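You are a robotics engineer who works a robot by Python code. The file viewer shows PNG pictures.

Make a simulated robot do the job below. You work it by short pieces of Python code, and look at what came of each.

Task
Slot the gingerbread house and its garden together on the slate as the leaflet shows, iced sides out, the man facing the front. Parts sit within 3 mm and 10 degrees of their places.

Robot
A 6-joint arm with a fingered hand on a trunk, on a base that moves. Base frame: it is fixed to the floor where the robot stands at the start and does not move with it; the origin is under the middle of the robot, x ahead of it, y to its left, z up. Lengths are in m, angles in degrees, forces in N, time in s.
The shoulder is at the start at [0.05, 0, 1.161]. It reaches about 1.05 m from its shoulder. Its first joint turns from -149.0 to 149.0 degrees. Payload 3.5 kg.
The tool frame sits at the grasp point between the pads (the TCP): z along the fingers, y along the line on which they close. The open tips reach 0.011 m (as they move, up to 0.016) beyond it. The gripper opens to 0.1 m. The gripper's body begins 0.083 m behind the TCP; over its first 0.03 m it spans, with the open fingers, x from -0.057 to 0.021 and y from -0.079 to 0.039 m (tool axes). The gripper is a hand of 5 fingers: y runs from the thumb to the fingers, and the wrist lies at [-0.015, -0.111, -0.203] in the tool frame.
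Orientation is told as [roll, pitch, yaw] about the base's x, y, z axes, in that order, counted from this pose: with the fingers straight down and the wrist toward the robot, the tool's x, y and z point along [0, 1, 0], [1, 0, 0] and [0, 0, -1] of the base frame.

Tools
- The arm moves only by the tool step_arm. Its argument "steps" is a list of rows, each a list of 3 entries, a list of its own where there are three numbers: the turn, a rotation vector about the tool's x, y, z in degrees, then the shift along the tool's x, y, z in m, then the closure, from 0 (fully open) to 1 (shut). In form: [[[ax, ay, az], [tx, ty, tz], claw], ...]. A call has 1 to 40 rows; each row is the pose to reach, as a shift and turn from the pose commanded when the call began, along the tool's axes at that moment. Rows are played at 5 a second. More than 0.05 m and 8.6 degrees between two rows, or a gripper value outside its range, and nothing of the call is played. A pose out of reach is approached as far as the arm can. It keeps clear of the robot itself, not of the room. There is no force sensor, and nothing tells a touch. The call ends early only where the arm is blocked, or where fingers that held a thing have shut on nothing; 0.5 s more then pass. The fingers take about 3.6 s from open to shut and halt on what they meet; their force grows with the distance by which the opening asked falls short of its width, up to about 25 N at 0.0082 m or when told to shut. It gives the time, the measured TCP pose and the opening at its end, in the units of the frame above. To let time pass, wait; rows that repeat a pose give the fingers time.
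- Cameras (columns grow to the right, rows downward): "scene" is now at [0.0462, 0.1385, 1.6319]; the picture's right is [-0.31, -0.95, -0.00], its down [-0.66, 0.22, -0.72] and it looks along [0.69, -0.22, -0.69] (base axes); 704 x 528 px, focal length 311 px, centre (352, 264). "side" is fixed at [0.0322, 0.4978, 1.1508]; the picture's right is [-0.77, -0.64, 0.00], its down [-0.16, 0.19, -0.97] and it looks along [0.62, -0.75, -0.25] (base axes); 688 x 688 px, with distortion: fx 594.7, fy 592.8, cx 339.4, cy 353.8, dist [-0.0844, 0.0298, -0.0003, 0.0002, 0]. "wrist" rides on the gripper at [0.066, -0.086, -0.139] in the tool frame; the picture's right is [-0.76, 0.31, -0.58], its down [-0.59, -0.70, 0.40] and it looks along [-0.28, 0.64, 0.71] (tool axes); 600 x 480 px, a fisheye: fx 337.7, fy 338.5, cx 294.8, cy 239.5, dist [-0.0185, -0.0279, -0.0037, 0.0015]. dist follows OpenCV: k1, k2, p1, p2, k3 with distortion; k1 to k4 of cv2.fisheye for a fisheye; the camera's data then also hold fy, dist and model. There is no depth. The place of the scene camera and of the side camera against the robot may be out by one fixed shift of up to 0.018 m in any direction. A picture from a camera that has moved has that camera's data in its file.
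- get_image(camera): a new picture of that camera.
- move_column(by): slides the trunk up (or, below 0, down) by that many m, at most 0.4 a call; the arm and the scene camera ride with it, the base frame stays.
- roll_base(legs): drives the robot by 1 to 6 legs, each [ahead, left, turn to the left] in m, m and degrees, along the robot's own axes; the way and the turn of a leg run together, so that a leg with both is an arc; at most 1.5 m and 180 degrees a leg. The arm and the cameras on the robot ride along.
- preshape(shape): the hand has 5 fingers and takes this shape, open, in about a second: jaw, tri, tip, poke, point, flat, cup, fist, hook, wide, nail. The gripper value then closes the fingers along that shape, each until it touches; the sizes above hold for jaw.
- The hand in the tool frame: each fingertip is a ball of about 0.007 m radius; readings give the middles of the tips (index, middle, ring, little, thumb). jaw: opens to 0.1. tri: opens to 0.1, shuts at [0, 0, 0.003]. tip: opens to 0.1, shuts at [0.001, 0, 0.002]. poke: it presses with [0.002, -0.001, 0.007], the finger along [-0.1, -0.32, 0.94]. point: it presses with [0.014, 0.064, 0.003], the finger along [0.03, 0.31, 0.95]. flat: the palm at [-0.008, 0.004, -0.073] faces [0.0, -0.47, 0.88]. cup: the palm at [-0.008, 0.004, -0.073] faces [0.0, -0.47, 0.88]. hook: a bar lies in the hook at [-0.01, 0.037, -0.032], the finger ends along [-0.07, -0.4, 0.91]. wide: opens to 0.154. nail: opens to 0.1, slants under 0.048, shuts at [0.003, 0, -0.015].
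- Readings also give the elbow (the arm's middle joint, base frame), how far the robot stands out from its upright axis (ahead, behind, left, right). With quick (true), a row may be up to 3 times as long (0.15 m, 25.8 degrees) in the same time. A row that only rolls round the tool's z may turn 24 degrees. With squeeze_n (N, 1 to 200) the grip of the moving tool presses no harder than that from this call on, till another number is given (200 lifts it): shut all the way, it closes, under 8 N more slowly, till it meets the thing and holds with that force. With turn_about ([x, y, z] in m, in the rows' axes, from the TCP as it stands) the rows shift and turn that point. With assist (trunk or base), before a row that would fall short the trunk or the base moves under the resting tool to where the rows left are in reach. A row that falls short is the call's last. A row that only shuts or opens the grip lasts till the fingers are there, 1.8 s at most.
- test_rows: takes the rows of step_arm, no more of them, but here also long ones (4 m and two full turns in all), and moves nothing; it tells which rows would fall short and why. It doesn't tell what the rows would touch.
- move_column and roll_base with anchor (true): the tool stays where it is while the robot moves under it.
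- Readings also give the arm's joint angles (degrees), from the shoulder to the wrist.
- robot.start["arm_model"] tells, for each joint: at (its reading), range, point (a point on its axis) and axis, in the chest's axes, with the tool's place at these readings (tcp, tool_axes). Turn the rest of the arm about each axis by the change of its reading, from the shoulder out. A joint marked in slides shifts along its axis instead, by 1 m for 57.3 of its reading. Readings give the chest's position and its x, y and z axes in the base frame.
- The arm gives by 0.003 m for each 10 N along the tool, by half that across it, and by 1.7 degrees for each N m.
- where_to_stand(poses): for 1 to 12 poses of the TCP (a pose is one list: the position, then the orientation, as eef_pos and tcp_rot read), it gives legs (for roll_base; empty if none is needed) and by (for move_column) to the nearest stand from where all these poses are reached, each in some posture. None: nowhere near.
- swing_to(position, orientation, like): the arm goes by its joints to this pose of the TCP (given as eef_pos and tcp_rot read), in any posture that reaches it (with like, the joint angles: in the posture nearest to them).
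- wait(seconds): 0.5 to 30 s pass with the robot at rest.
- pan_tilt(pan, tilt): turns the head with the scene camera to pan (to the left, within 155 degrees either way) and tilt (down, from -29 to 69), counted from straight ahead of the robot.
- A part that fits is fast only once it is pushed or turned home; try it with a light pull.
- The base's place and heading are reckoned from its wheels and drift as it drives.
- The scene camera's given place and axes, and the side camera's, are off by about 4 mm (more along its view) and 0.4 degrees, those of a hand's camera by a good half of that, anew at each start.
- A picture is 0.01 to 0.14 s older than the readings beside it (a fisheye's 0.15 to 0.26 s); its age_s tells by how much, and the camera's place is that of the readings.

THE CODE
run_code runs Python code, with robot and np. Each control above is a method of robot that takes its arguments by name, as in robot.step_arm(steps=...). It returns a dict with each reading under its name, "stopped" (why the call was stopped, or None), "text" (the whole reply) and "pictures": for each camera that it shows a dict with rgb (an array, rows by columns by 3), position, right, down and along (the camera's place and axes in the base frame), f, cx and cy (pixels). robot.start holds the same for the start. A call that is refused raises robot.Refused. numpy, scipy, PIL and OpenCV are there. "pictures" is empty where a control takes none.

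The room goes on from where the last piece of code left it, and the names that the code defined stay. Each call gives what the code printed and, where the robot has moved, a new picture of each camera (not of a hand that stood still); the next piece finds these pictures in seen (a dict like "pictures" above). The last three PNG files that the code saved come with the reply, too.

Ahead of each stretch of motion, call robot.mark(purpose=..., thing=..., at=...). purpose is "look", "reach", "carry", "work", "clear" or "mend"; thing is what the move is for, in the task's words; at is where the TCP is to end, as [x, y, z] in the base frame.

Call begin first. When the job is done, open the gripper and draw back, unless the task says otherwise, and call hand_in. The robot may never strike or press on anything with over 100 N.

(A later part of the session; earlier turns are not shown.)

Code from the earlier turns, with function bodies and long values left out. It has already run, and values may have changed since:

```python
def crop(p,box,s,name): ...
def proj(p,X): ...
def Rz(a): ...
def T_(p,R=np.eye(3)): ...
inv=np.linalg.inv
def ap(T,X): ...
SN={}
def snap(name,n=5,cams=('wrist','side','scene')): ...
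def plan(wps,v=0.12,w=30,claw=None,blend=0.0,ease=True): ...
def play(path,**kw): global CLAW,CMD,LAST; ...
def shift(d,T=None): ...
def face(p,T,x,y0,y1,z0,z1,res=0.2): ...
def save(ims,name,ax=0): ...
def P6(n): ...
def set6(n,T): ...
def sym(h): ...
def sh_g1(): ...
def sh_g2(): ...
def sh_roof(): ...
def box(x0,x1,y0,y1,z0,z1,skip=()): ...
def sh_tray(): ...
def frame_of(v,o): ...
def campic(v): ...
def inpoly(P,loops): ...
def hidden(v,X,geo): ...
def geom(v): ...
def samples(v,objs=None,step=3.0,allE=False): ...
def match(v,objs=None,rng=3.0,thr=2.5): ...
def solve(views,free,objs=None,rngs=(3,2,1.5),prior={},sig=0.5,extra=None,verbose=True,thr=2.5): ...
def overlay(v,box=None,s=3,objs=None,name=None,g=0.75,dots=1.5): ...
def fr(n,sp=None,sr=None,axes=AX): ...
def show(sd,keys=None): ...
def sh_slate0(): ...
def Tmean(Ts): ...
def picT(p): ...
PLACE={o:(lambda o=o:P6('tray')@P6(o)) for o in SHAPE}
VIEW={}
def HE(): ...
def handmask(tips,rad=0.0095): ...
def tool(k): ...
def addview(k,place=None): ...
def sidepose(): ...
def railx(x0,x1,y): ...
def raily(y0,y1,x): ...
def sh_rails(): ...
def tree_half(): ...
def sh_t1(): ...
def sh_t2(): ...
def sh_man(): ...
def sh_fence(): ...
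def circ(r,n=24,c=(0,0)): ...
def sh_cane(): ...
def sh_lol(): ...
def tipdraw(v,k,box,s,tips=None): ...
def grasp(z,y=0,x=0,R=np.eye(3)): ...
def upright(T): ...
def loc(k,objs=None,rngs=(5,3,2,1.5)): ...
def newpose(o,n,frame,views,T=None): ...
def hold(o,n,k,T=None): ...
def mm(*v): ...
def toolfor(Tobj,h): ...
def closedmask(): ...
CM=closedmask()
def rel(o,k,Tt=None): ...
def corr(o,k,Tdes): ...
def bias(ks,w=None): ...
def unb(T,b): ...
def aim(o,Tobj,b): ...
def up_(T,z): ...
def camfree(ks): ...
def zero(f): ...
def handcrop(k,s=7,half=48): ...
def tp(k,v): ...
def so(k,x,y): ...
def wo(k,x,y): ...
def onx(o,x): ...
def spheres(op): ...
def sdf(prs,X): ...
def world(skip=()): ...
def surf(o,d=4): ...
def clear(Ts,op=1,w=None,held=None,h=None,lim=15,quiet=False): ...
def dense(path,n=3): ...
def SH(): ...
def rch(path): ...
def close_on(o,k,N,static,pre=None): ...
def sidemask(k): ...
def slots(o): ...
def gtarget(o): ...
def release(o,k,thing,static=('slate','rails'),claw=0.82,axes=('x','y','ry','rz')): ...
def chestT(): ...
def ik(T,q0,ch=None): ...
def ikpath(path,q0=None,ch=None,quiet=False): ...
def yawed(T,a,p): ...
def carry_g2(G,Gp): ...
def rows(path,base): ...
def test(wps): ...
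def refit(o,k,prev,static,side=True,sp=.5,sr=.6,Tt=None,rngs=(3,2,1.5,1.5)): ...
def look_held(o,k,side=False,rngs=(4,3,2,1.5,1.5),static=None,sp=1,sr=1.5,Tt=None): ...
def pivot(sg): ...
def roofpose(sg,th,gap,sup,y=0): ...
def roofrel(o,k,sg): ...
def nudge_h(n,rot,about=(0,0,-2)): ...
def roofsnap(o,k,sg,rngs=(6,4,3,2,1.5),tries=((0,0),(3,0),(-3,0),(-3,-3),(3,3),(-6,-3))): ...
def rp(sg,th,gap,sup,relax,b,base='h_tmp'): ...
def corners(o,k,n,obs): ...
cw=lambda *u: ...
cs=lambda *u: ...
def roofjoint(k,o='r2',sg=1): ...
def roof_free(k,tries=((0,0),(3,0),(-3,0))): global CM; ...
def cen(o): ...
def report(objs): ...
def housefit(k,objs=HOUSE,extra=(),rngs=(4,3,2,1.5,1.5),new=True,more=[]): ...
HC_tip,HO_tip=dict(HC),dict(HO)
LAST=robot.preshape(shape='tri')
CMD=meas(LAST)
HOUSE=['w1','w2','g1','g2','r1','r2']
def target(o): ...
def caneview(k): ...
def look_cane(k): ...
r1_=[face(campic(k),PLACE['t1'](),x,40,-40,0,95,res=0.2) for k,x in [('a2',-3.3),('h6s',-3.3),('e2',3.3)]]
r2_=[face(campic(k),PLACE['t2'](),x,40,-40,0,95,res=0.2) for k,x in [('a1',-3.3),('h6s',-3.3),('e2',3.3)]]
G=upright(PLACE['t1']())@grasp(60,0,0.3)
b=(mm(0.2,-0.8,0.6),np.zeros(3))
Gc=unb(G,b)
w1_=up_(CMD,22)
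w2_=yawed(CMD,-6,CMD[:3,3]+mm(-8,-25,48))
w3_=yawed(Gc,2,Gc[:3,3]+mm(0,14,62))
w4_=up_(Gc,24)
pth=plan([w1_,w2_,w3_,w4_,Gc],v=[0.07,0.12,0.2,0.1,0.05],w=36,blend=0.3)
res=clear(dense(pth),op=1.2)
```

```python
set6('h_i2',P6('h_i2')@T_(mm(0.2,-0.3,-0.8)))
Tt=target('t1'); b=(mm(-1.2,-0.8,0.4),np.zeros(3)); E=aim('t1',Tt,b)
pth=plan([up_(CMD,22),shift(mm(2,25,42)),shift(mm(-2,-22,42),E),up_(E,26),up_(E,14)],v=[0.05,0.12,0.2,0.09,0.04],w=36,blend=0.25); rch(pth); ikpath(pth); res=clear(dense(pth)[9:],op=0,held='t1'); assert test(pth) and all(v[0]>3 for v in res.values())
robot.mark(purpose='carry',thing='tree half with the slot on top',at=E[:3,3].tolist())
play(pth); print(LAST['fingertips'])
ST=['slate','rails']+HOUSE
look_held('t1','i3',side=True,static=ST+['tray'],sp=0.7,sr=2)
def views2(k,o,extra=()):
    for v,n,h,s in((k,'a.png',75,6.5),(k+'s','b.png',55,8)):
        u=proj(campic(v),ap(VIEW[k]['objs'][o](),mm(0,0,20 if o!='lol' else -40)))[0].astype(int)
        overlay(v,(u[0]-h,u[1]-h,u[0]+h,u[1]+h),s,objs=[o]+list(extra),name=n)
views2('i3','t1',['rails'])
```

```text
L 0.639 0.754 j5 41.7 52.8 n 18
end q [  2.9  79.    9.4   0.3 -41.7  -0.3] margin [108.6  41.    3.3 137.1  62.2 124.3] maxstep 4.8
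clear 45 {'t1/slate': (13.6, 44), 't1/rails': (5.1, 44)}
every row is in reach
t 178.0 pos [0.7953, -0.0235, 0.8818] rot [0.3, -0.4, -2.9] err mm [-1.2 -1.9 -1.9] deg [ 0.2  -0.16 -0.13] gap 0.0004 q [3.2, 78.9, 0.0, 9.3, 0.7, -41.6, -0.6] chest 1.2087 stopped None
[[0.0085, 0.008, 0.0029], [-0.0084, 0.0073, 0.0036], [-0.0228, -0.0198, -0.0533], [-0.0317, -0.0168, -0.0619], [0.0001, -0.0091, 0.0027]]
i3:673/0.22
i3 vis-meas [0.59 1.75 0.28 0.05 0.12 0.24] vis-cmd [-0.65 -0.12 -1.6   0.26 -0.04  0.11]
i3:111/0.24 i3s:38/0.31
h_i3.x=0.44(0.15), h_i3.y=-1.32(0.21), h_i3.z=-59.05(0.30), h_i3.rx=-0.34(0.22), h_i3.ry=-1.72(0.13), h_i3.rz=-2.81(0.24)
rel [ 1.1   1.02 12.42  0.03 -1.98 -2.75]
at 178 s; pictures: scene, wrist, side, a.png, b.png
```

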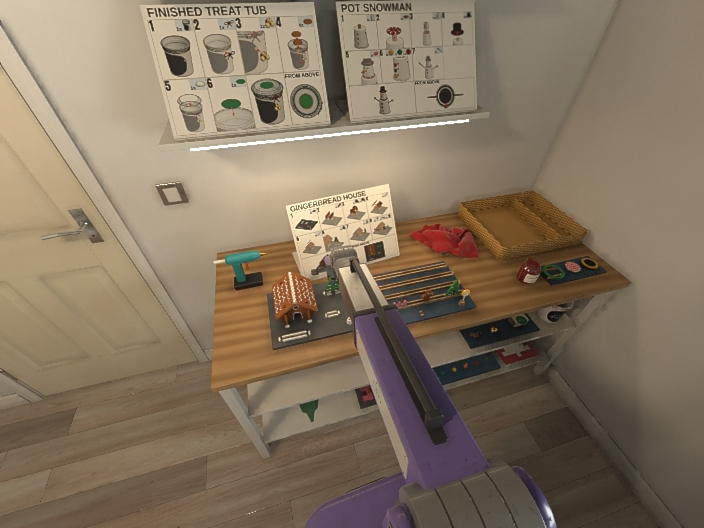

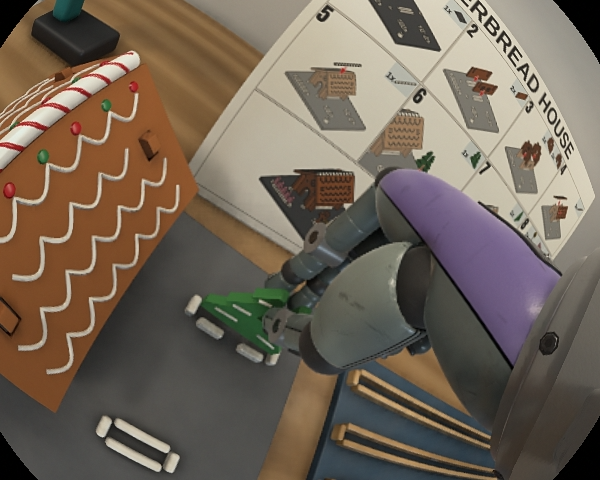

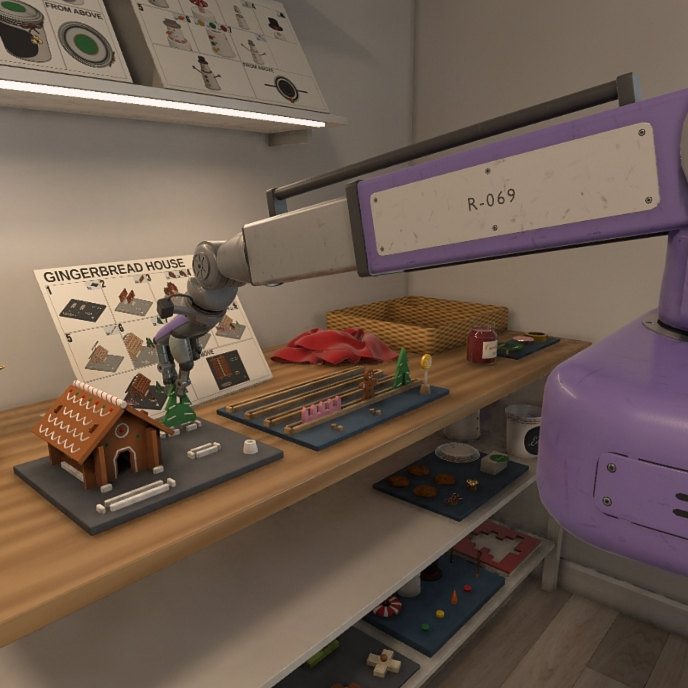

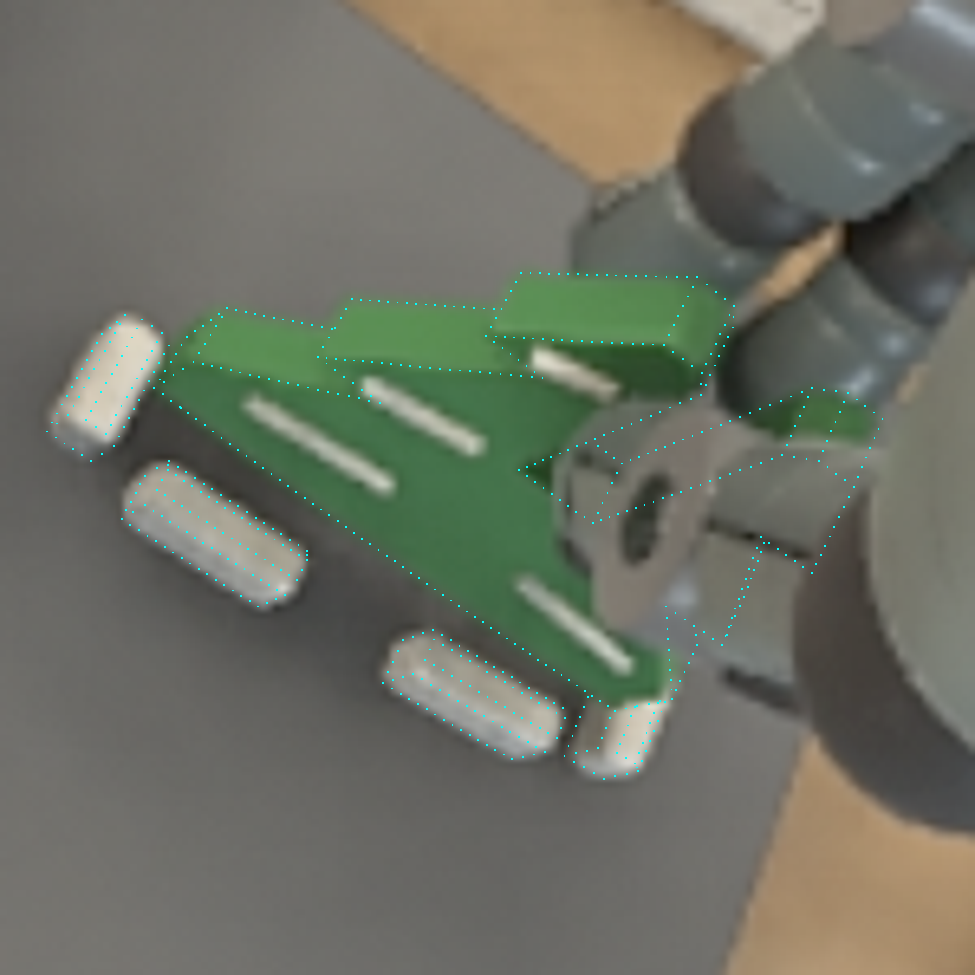

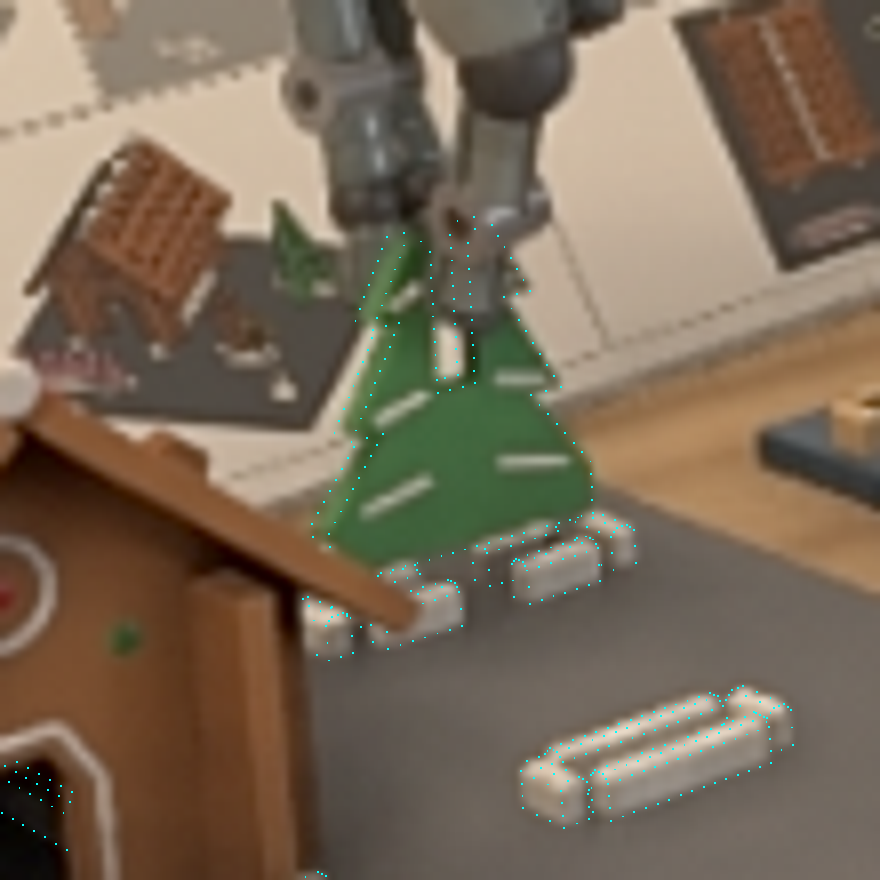

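```python
b=bias(['i3']); b=(b[0]*[1,1,0]+mm(-0.1,-0.1,-0.5),b[1]); E=aim('t1',Tt,b)
pth=plan([up_(E,11.5),up_(E,0.4)],v=[0.008,0.014],w=8,blend=0.05); assert test(pth)
play(pth); print(LAST['fingertips'])
look_held('t1','i4',side=True,static=ST+['tray'],sp=0.7,sr=2); views2('i4','t1',['rails'])
```

```text
every row is in reach
t 179.8 pos [0.7954, -0.0247, 0.8703] rot [0.4, 1.7, -0.3] err mm [-2.1 -2.1 -0.3] deg [ 0.24 -0.04 -0.28] gap 0.0011 q [3.7, 78.4, 0.0, 9.9, 3.3, -43.1, -5.0] chest 1.2087 stopped None
[[0.0094, 0.0084, 0.0022], [-0.0092, 0.0073, 0.0038], [-0.0228, -0.0194, -0.0546], [-0.0317, -0.0168, -0.0619], [0.0011, -0.0088, 0.0026]]
i4:669/0.26
i4 vis-meas [ 1.77  0.53  0.24 -0.    0.05  0.25] vis-cmd [-0.32 -1.56 -0.01  0.24  0.01 -0.03]
i4:95/0.30 i4s:34/0.21
h_i4.x=0.58(0.18), h_i4.y=-0.89(0.19), h_i4.z=-59.28(0.36), h_i4.rx=0.05(0.21), h_i4.ry=-1.81(0.17), h_i4.rz=-2.79(0.29)
rel [ 0.56 -0.91  0.66  0.37 -0.05 -0.12]
at 180 s; pictures: scene, wrist, side, a.png, b.png
```

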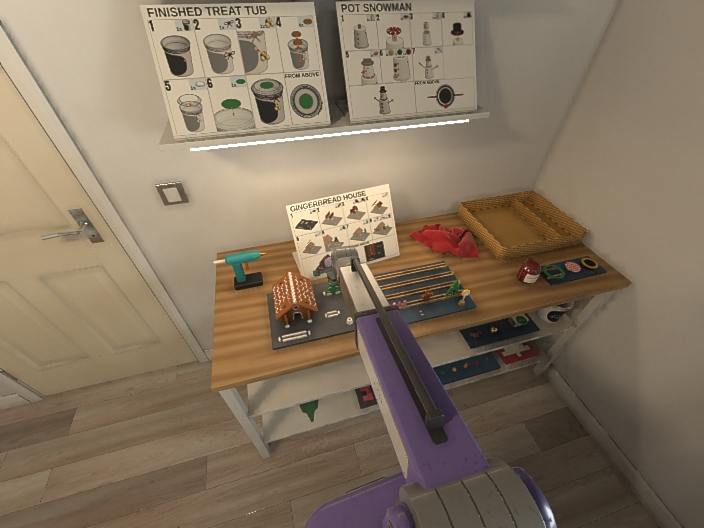

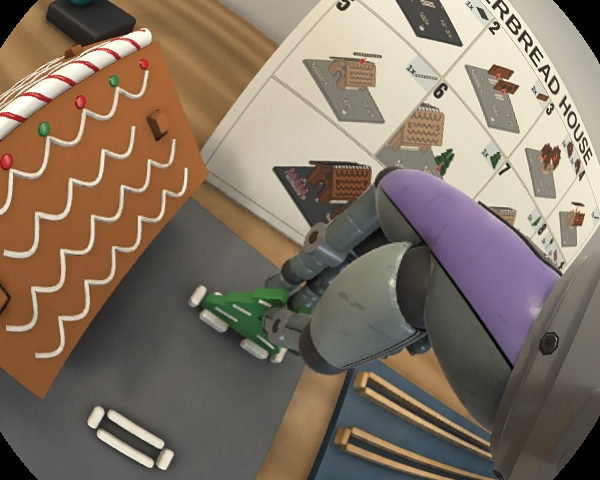

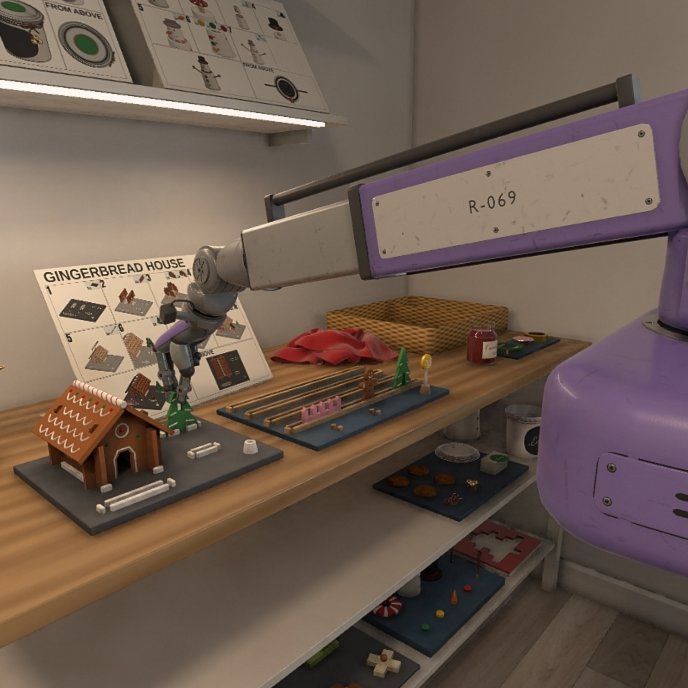

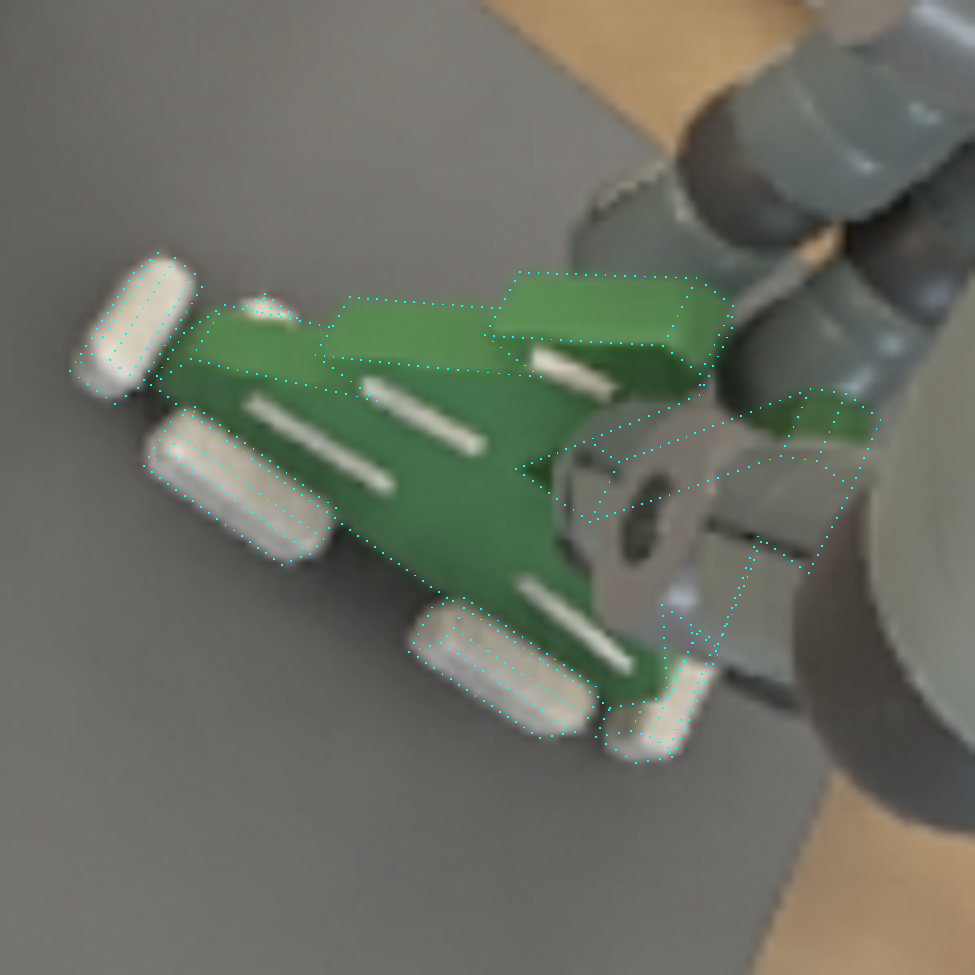

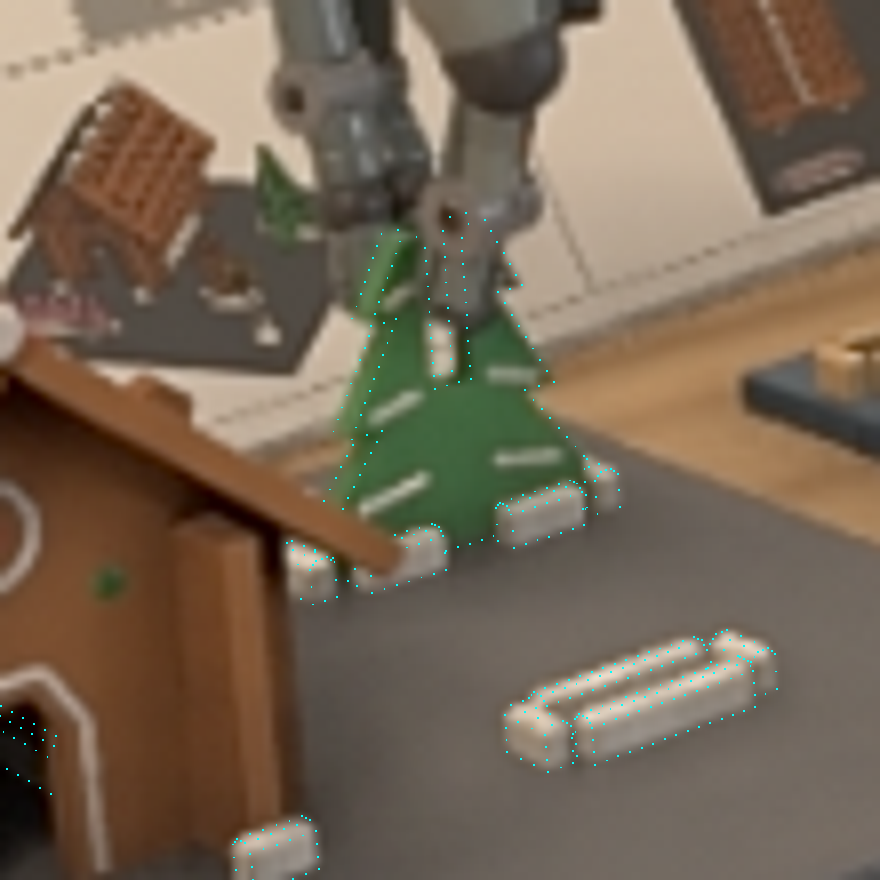

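```python
play([(shift(mm(-0.2,0.5,-0.7)),1.0)])
release('t1','i5','tree half with the slot on top',static=ST+['tray']); views2('i5','t1',['rails'])
```

```text
t 180.2 pos [0.7954, -0.0255, 0.8712] rot [0.4, 1.7, -0.2] err mm [-1.9 -3.4  1.3] deg [ 0.24 -0.04 -0.18] gap 0.0012 q [3.6, 78.4, 0.0, 9.9, 3.3, -43.1, -5.0] chest 1.2087 stopped None
t 182.0 pos [0.7954, -0.0255, 0.8712] rot [0.4, 1.7, -0.3] err mm [-1.9 -3.4  1.3] deg [ 0.24 -0.04 -0.28] gap 0.0185 q [3.6, 78.4, 0.0, 9.9, 3.2, -43.1, -4.9] chest 1.2087 stopped None
[[0.0083, 0.0164, 0.0041], [-0.0093, 0.016, 0.004], [-0.0246, -0.0164, -0.0415], [-0.0329, -0.0158, -0.05], [-0.0001, -0.017, 0.0012]]
i5:644/0.24
i5 vis-meas [ 1.09  2.06 -1.06 -0.02  0.    0.26] vis-cmd [-0.8  -1.34  0.28  0.22 -0.04 -0.03]
i5:111/0.26 i5s:34/0.16
placed [-0.38 -0.1   0.   -0.   -0.59 -0.09]
at 182 s; pictures: scene, wrist, side, a.png, b.png
```

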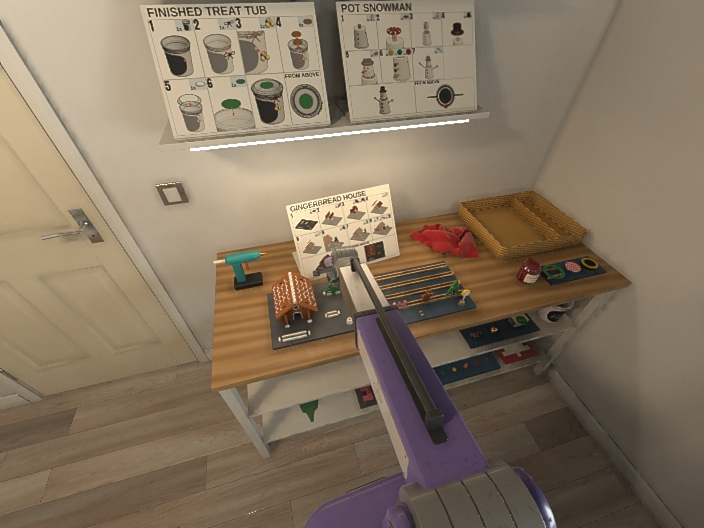

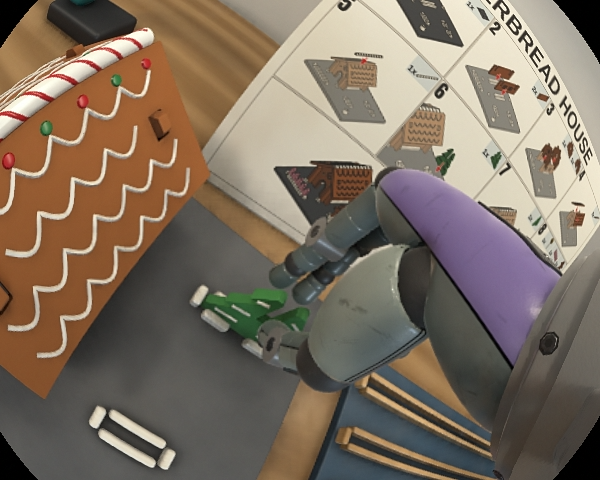

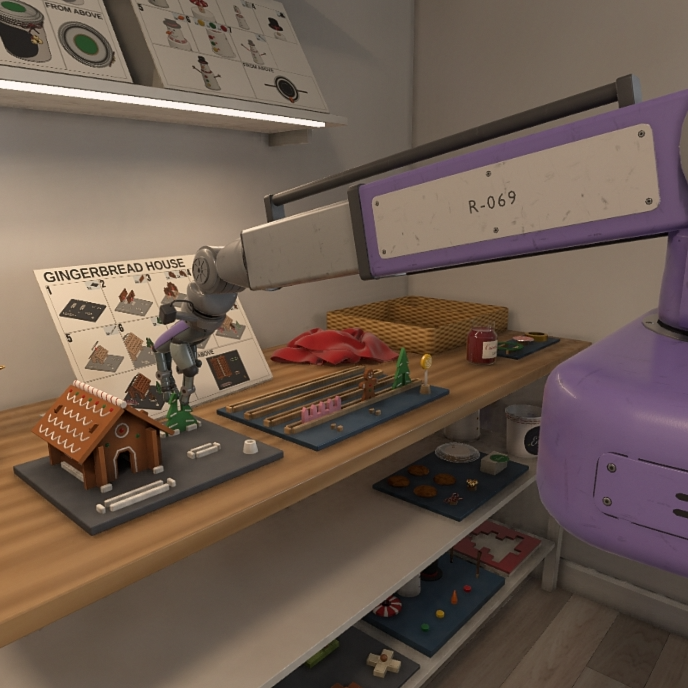

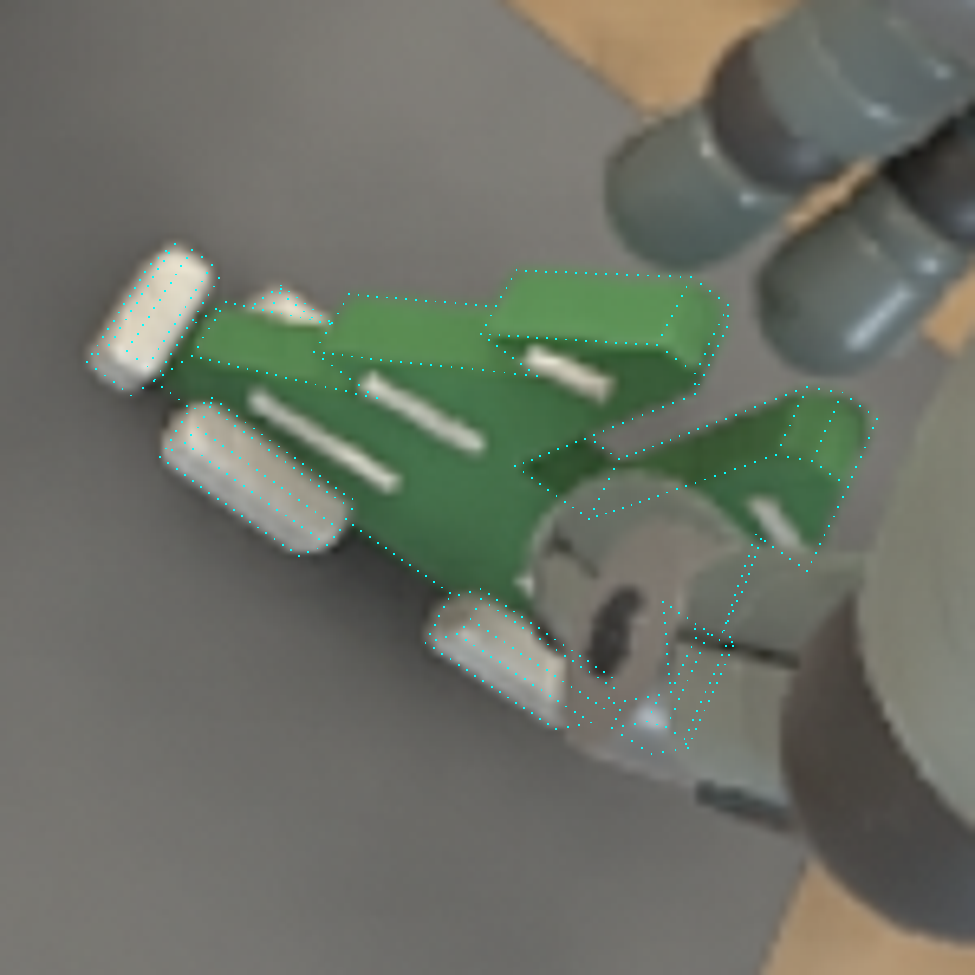

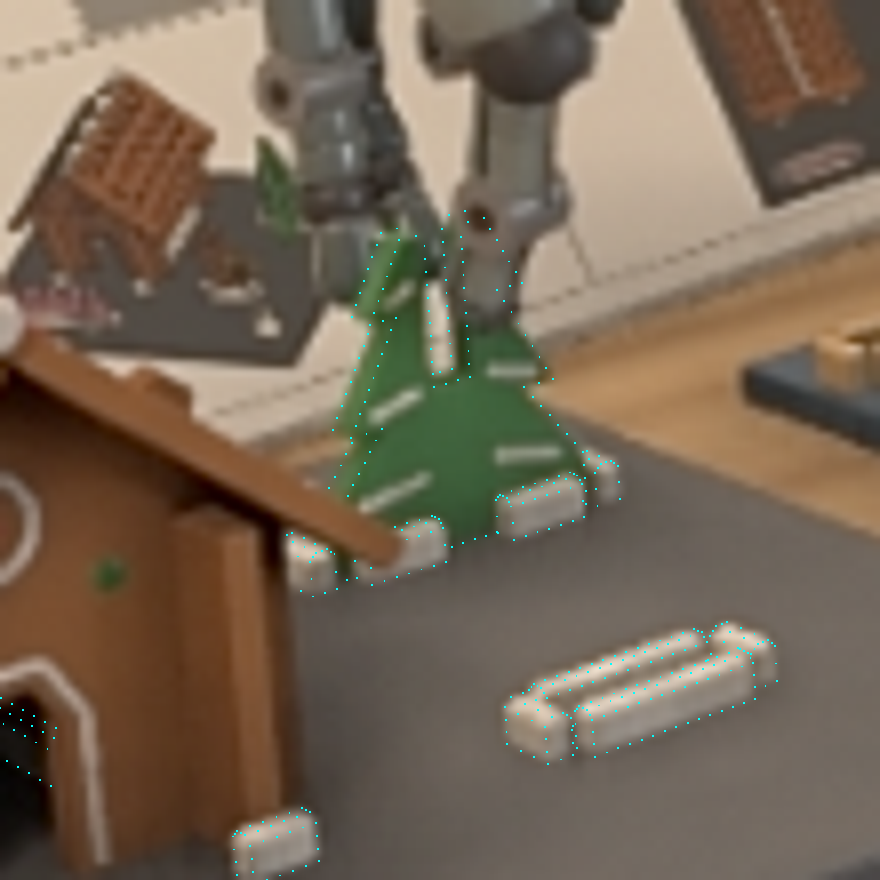

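```python
T1=shift(mm(-4,-12,48))
pth=plan([up_(CMD,24),T1],v=[0.07,0.1],w=30,blend=0.15); res=clear(dense(pth),op=1); assert test(pth) and all(v[0]>2 for v in res.values())
play(pth)
G=upright(PLACE['t2']())@grasp(77.5,-0.8,-2.3)
robot.mark(purpose='reach',thing='tree half with the slot at the bottom',at=G[:3,3].tolist())
LAST=robot.preshape(shape='tip'); CLAW=0
HC,HO=dict(HC_tip),dict(HO_tip); HC['i']=[(10,27,-78,10),(4.5,20,-34.5,9.5),(2,15,-11,7),(1,12.5,3,7)]; HC['t']=[(0,-24,-88,14),(1,-32,-49,12),(1,-19,-16,9.5),(.5,-5.5,3,7.5)]
b=(mm(0.3,-1.8,0),np.zeros(3)); Gc=unb(G,b)
pth=plan([(shift(mm(8,22,50),Gc),0.8),up_(Gc,22),Gc],v=[0.15,0.08,0.04],w=36,blend=0.25); rch(pth); ikpath(pth); res=clear(dense(pth),op=1.2); assert test(pth) and all(v[0]>2 for v in res.values())
play(pth); print(LAST['fingertips'])
snap('j1'); addview('j1'); VIEW['j1s']['mask']=sidemask('j1'); loc('j1',objs=['tray','slate','rails','fence','man','t2'])
print((ap(inv(PLACE['t2']())@tool('j1'),SN['j1']['tips'])*1000).round(1))
overlay('j1',(180,220,380,400),5.5,objs=['t2'],name='a.png')
```

```text
clear 15 {'t1': (4.1, 't3.0', 2)}
every row is in reach
t 183.4 pos [0.7929, -0.0362, 0.919] rot [0.4, 1.7, -0.2] err mm [-0.4 -2.1  1.1] deg [ 0.24 -0.04 -0.18] gap 0.0185 q [4.7, 82.5, 0.0, 9.3, 3.9, -47.3, -6.1] chest 1.2087 stopped None
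L 0.614 0.667 j5 47.3 55.8 n 20
end q [ 43.2  79.6  10.7  29.1 -53.5 -52.5] margin [103.8  41.6   7.7 134.9  59.2 119.5] maxstep 3.3
clear 60 {'t2': (3.5, 'i3.0', 55), 'lol': (10.6, 't2.5', 59)}
every row is in reach
t 189.4 pos [0.6429, -0.4398, 0.8856] rot [0.1, 0.1, -2.6] err mm [-0.4 -1.7 -0.3] deg [0.1 0.1 0.2] gap 0.0195 q [43.2, 79.7, 0.0, 10.8, 29.2, -53.7, -52.8] chest 1.2084 stopped None
[[-0.0002, 0.0164, 0.0039], [-0.0087, -0.0123, -0.0319], [-0.024, -0.0158, -0.041], [-0.0333, -0.0156, -0.049], [-0.0002, -0.018, 0.0032]]
j1:643/0.24
j1 vis-meas [ 0.69  0.09 -0.18 -0.07 -0.03  0.15] vis-cmd [ 0.28 -1.59 -0.45  0.04  0.06  0.35]
[[ 14.1  -0.7  73.1]
 [-14.5  -9.4 109. ]
 [-17.9 -24.7 118.1]
 [-17.7 -34.  126. ]
 [-20.3  -0.9  73.9]]
at 189 s; pictures: scene, wrist, side, a.png
```

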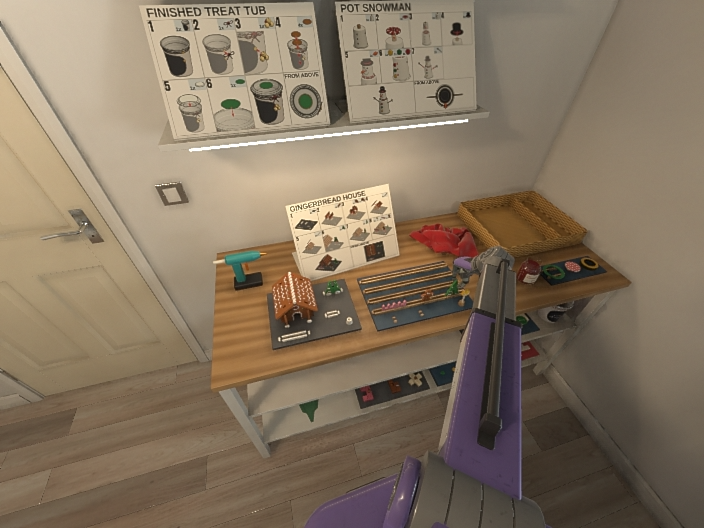

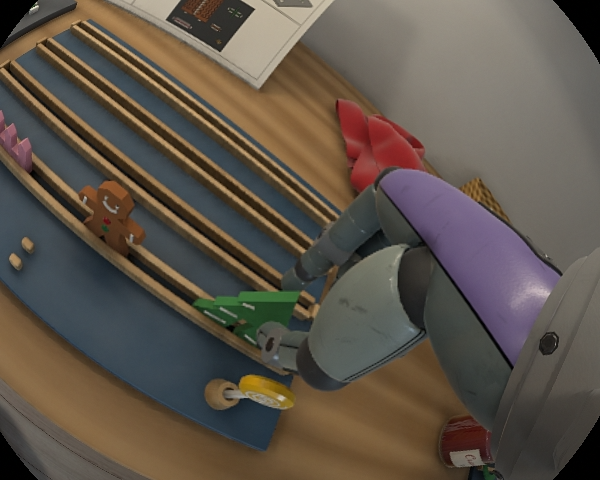

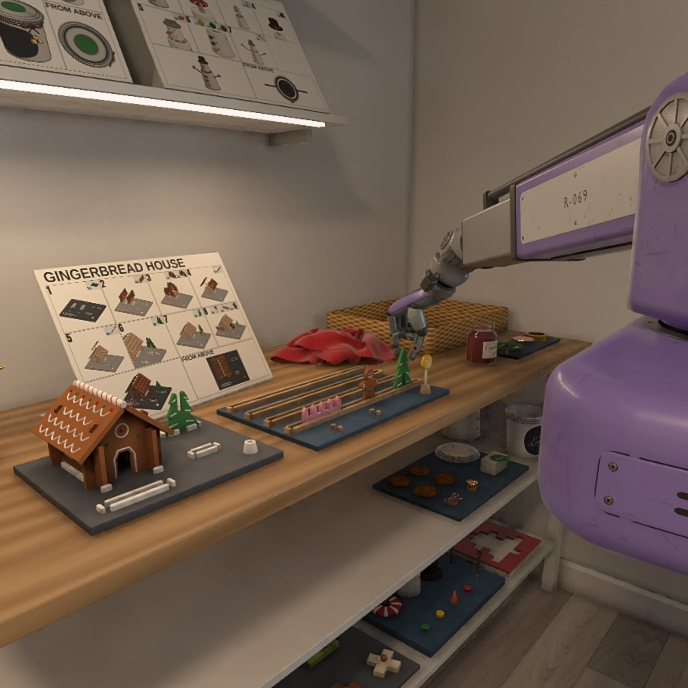

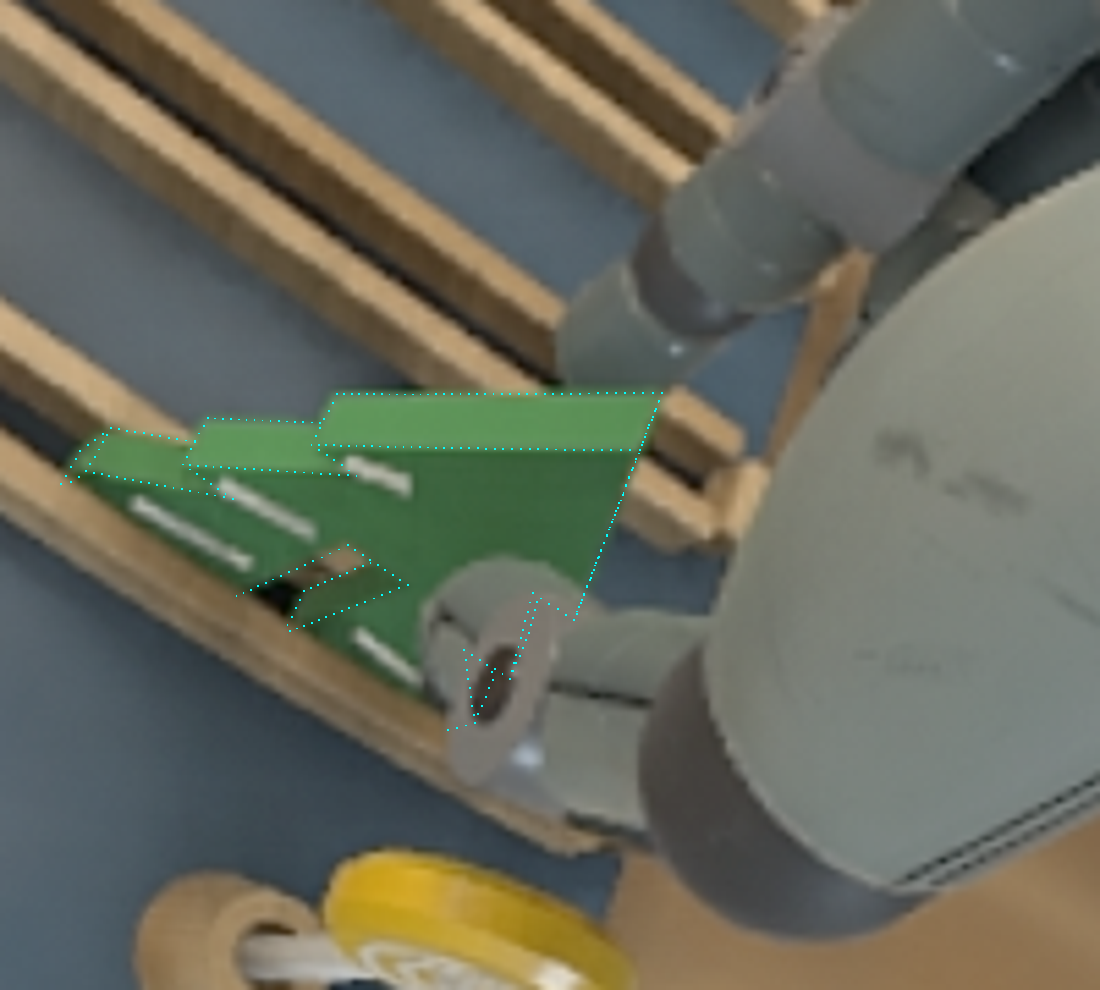

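```python
CM_tri=CM.copy()
close_on('t2','j2',6,['tray','man','fence','slate'])
print((ap(inv(VIEW['j2']['objs']['t2']())@tool('j2'),SN['j2']['tips'])*1000).round(1))
overlay('j2',(180,220,380,400),5.5,objs=['t2'],name='a.png')
```

```text
t 191.4 pos [0.6435, -0.4397, 0.8859] rot [0.1, 0.1, -2.6] err mm [ 0.2 -1.6  0. ] deg [0.1 0.1 0.2] gap 0.0026 q [43.2, 79.7, 0.0, 10.8, 29.2, -53.7, -52.7] chest 1.2084 stopped None
[[0.0007, 0.0108, 0.0034], [-0.0093, -0.0123, -0.034], [-0.0243, -0.0177, -0.0469], [-0.0314, -0.0183, -0.0572], [0.0008, -0.0064, 0.0025]]
j2:545/0.25
j2 vis-meas [-0.52  0.6  -0.09 -0.05  0.    0.02] vis-cmd [-0.33 -0.98 -0.06  0.05  0.1   0.22]
j2:105/0.19
h_j2.x=2.12(0.34), h_j2.y=0.33(0.23), h_j2.z=-76.16(0.83), h_j2.rx=0.18(0.27), h_j2.ry=0.14(0.29), h_j2.rz=0.50(0.38)
moved [-0.99  0.4   1.27  0.23  0.24  0.72]
[[  8.5   0.5  72.8]
 [-14.8  -9.2 110.2]
 [-20.3 -24.1 123.1]
 [-21.  -31.1 133.4]
 [ -8.7   0.8  73.6]]
at 191 s; pictures: scene, wrist, side, a.png
```

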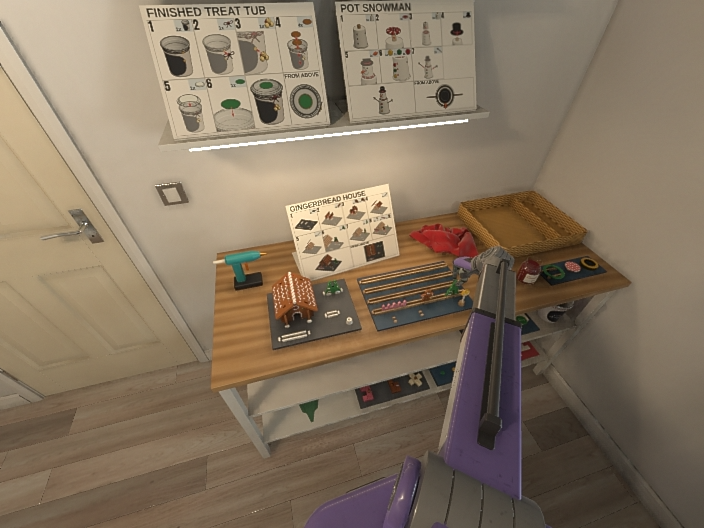

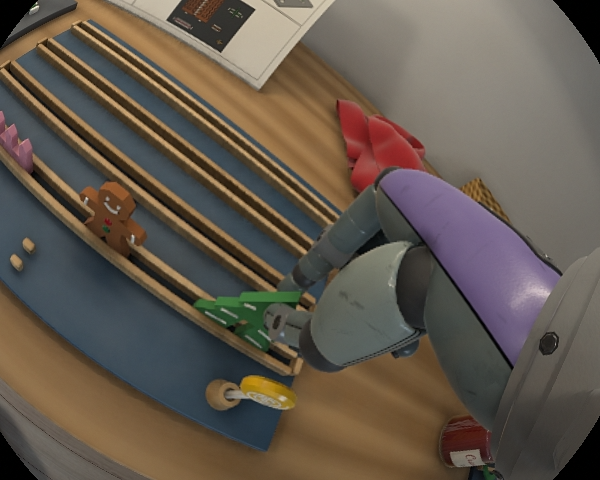

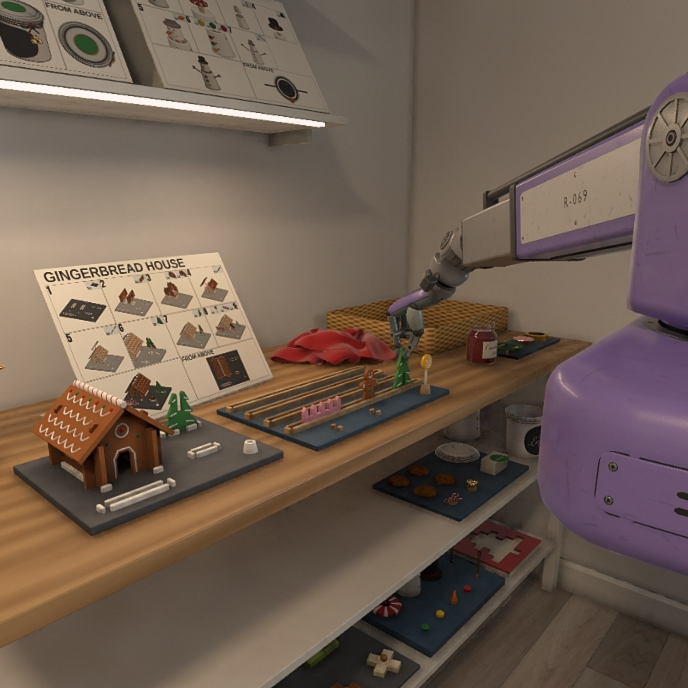

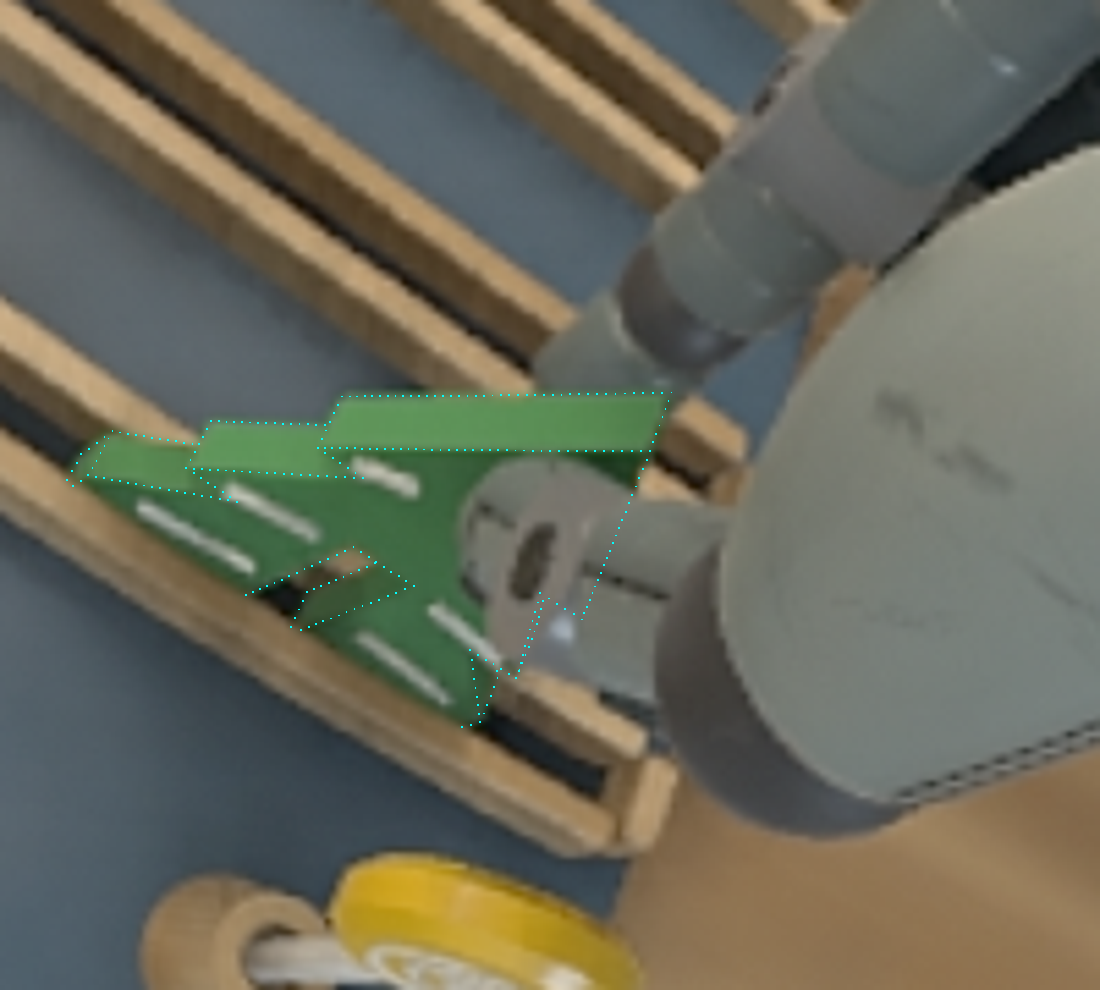

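```python
set6('h_j2',P6('h_j2')@T_(mm(0.5,-0.3,-1.0)))
Tt=upright(PLACE['t1']())@T_(mm(-0.2,0,0),Rz(90)); b=(mm(-1.3,-0.7,0.2),np.zeros(3)); E=aim('t2',Tt,b)
w1_=up_(CMD,22); w2_=yawed(CMD,8,CMD[:3,3]+mm(22,22,84)); w3_=yawed(E,-3,E[:3,3]+mm(-8,-28,102))
pth=plan([w1_,w2_,w3_,up_(E,84),up_(E,72)],v=[0.05,0.12,0.17,0.08,0.04],w=34,blend=0.3); rch(pth); ikpath(pth); res=clear(dense(pth)[9:],op=0,held='t2'); assert test(pth) and all(v[0]>3 for v in res.values())
robot.mark(purpose='carry',thing='tree half with the slot at the bottom',at=E[:3,3].tolist())
play(pth); print(LAST['fingertips'])
ST=['slate','rails','t1']+HOUSE
look_held('t2','j3',side=True,static=ST+['tray'],sp=1,sr=2,Tt=Tt,rngs=(6,4,3,2,1.5,1.5)); views2('j3','t2',['t1','rails'])
```

```text
L 0.665 0.766 j5 53.8 92.3 n 22
end q [ 10.5  86.6  16.4  36.9 -91.4 -97.9] margin [103.9  42.1   2.6 126.8  22.7  74.1] maxstep 3.9
clear 57 {'t2/t1': (5.7, 56)}
every row is in reach
t 197.0 pos [0.7945, -0.0284, 0.9598] rot [-0.1, -0.2, 86.4] err mm [-1.3 -2.5  0.2] deg [ 0.06  0.08 -0.28] gap 0.0009 q [10.7, 86.5, 0.0, 16.2, 37.1, -91.3, -97.9] chest 1.2094 stopped None
[[0.0007, 0.0108, 0.0034], [-0.0094, -0.0151, -0.0486], [-0.0231, -0.02, -0.0538], [-0.0322, -0.0163, -0.0622], [-0.0001, -0.0059, 0.0047]]
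j3:978/0.25
j3 vis-meas [ 0.05  2.75 -1.14  0.1  -0.07  0.13] vis-cmd [-1.22  0.23 -0.9   0.16  0.01 -0.15]
j3:122/0.29 j3s:53/0.30
h_j3.x=5.93(0.11), h_j3.y=0.02(0.13), h_j3.z=-75.56(0.22), h_j3.rx=-0.55(0.19), h_j3.ry=-3.36(0.13), h_j3.rz=3.90(0.21)
rel [ 4.44 -0.07 72.53 -0.73 -3.65  3.26]
at 197 s; pictures: scene, wrist, side, a.png, b.png
```

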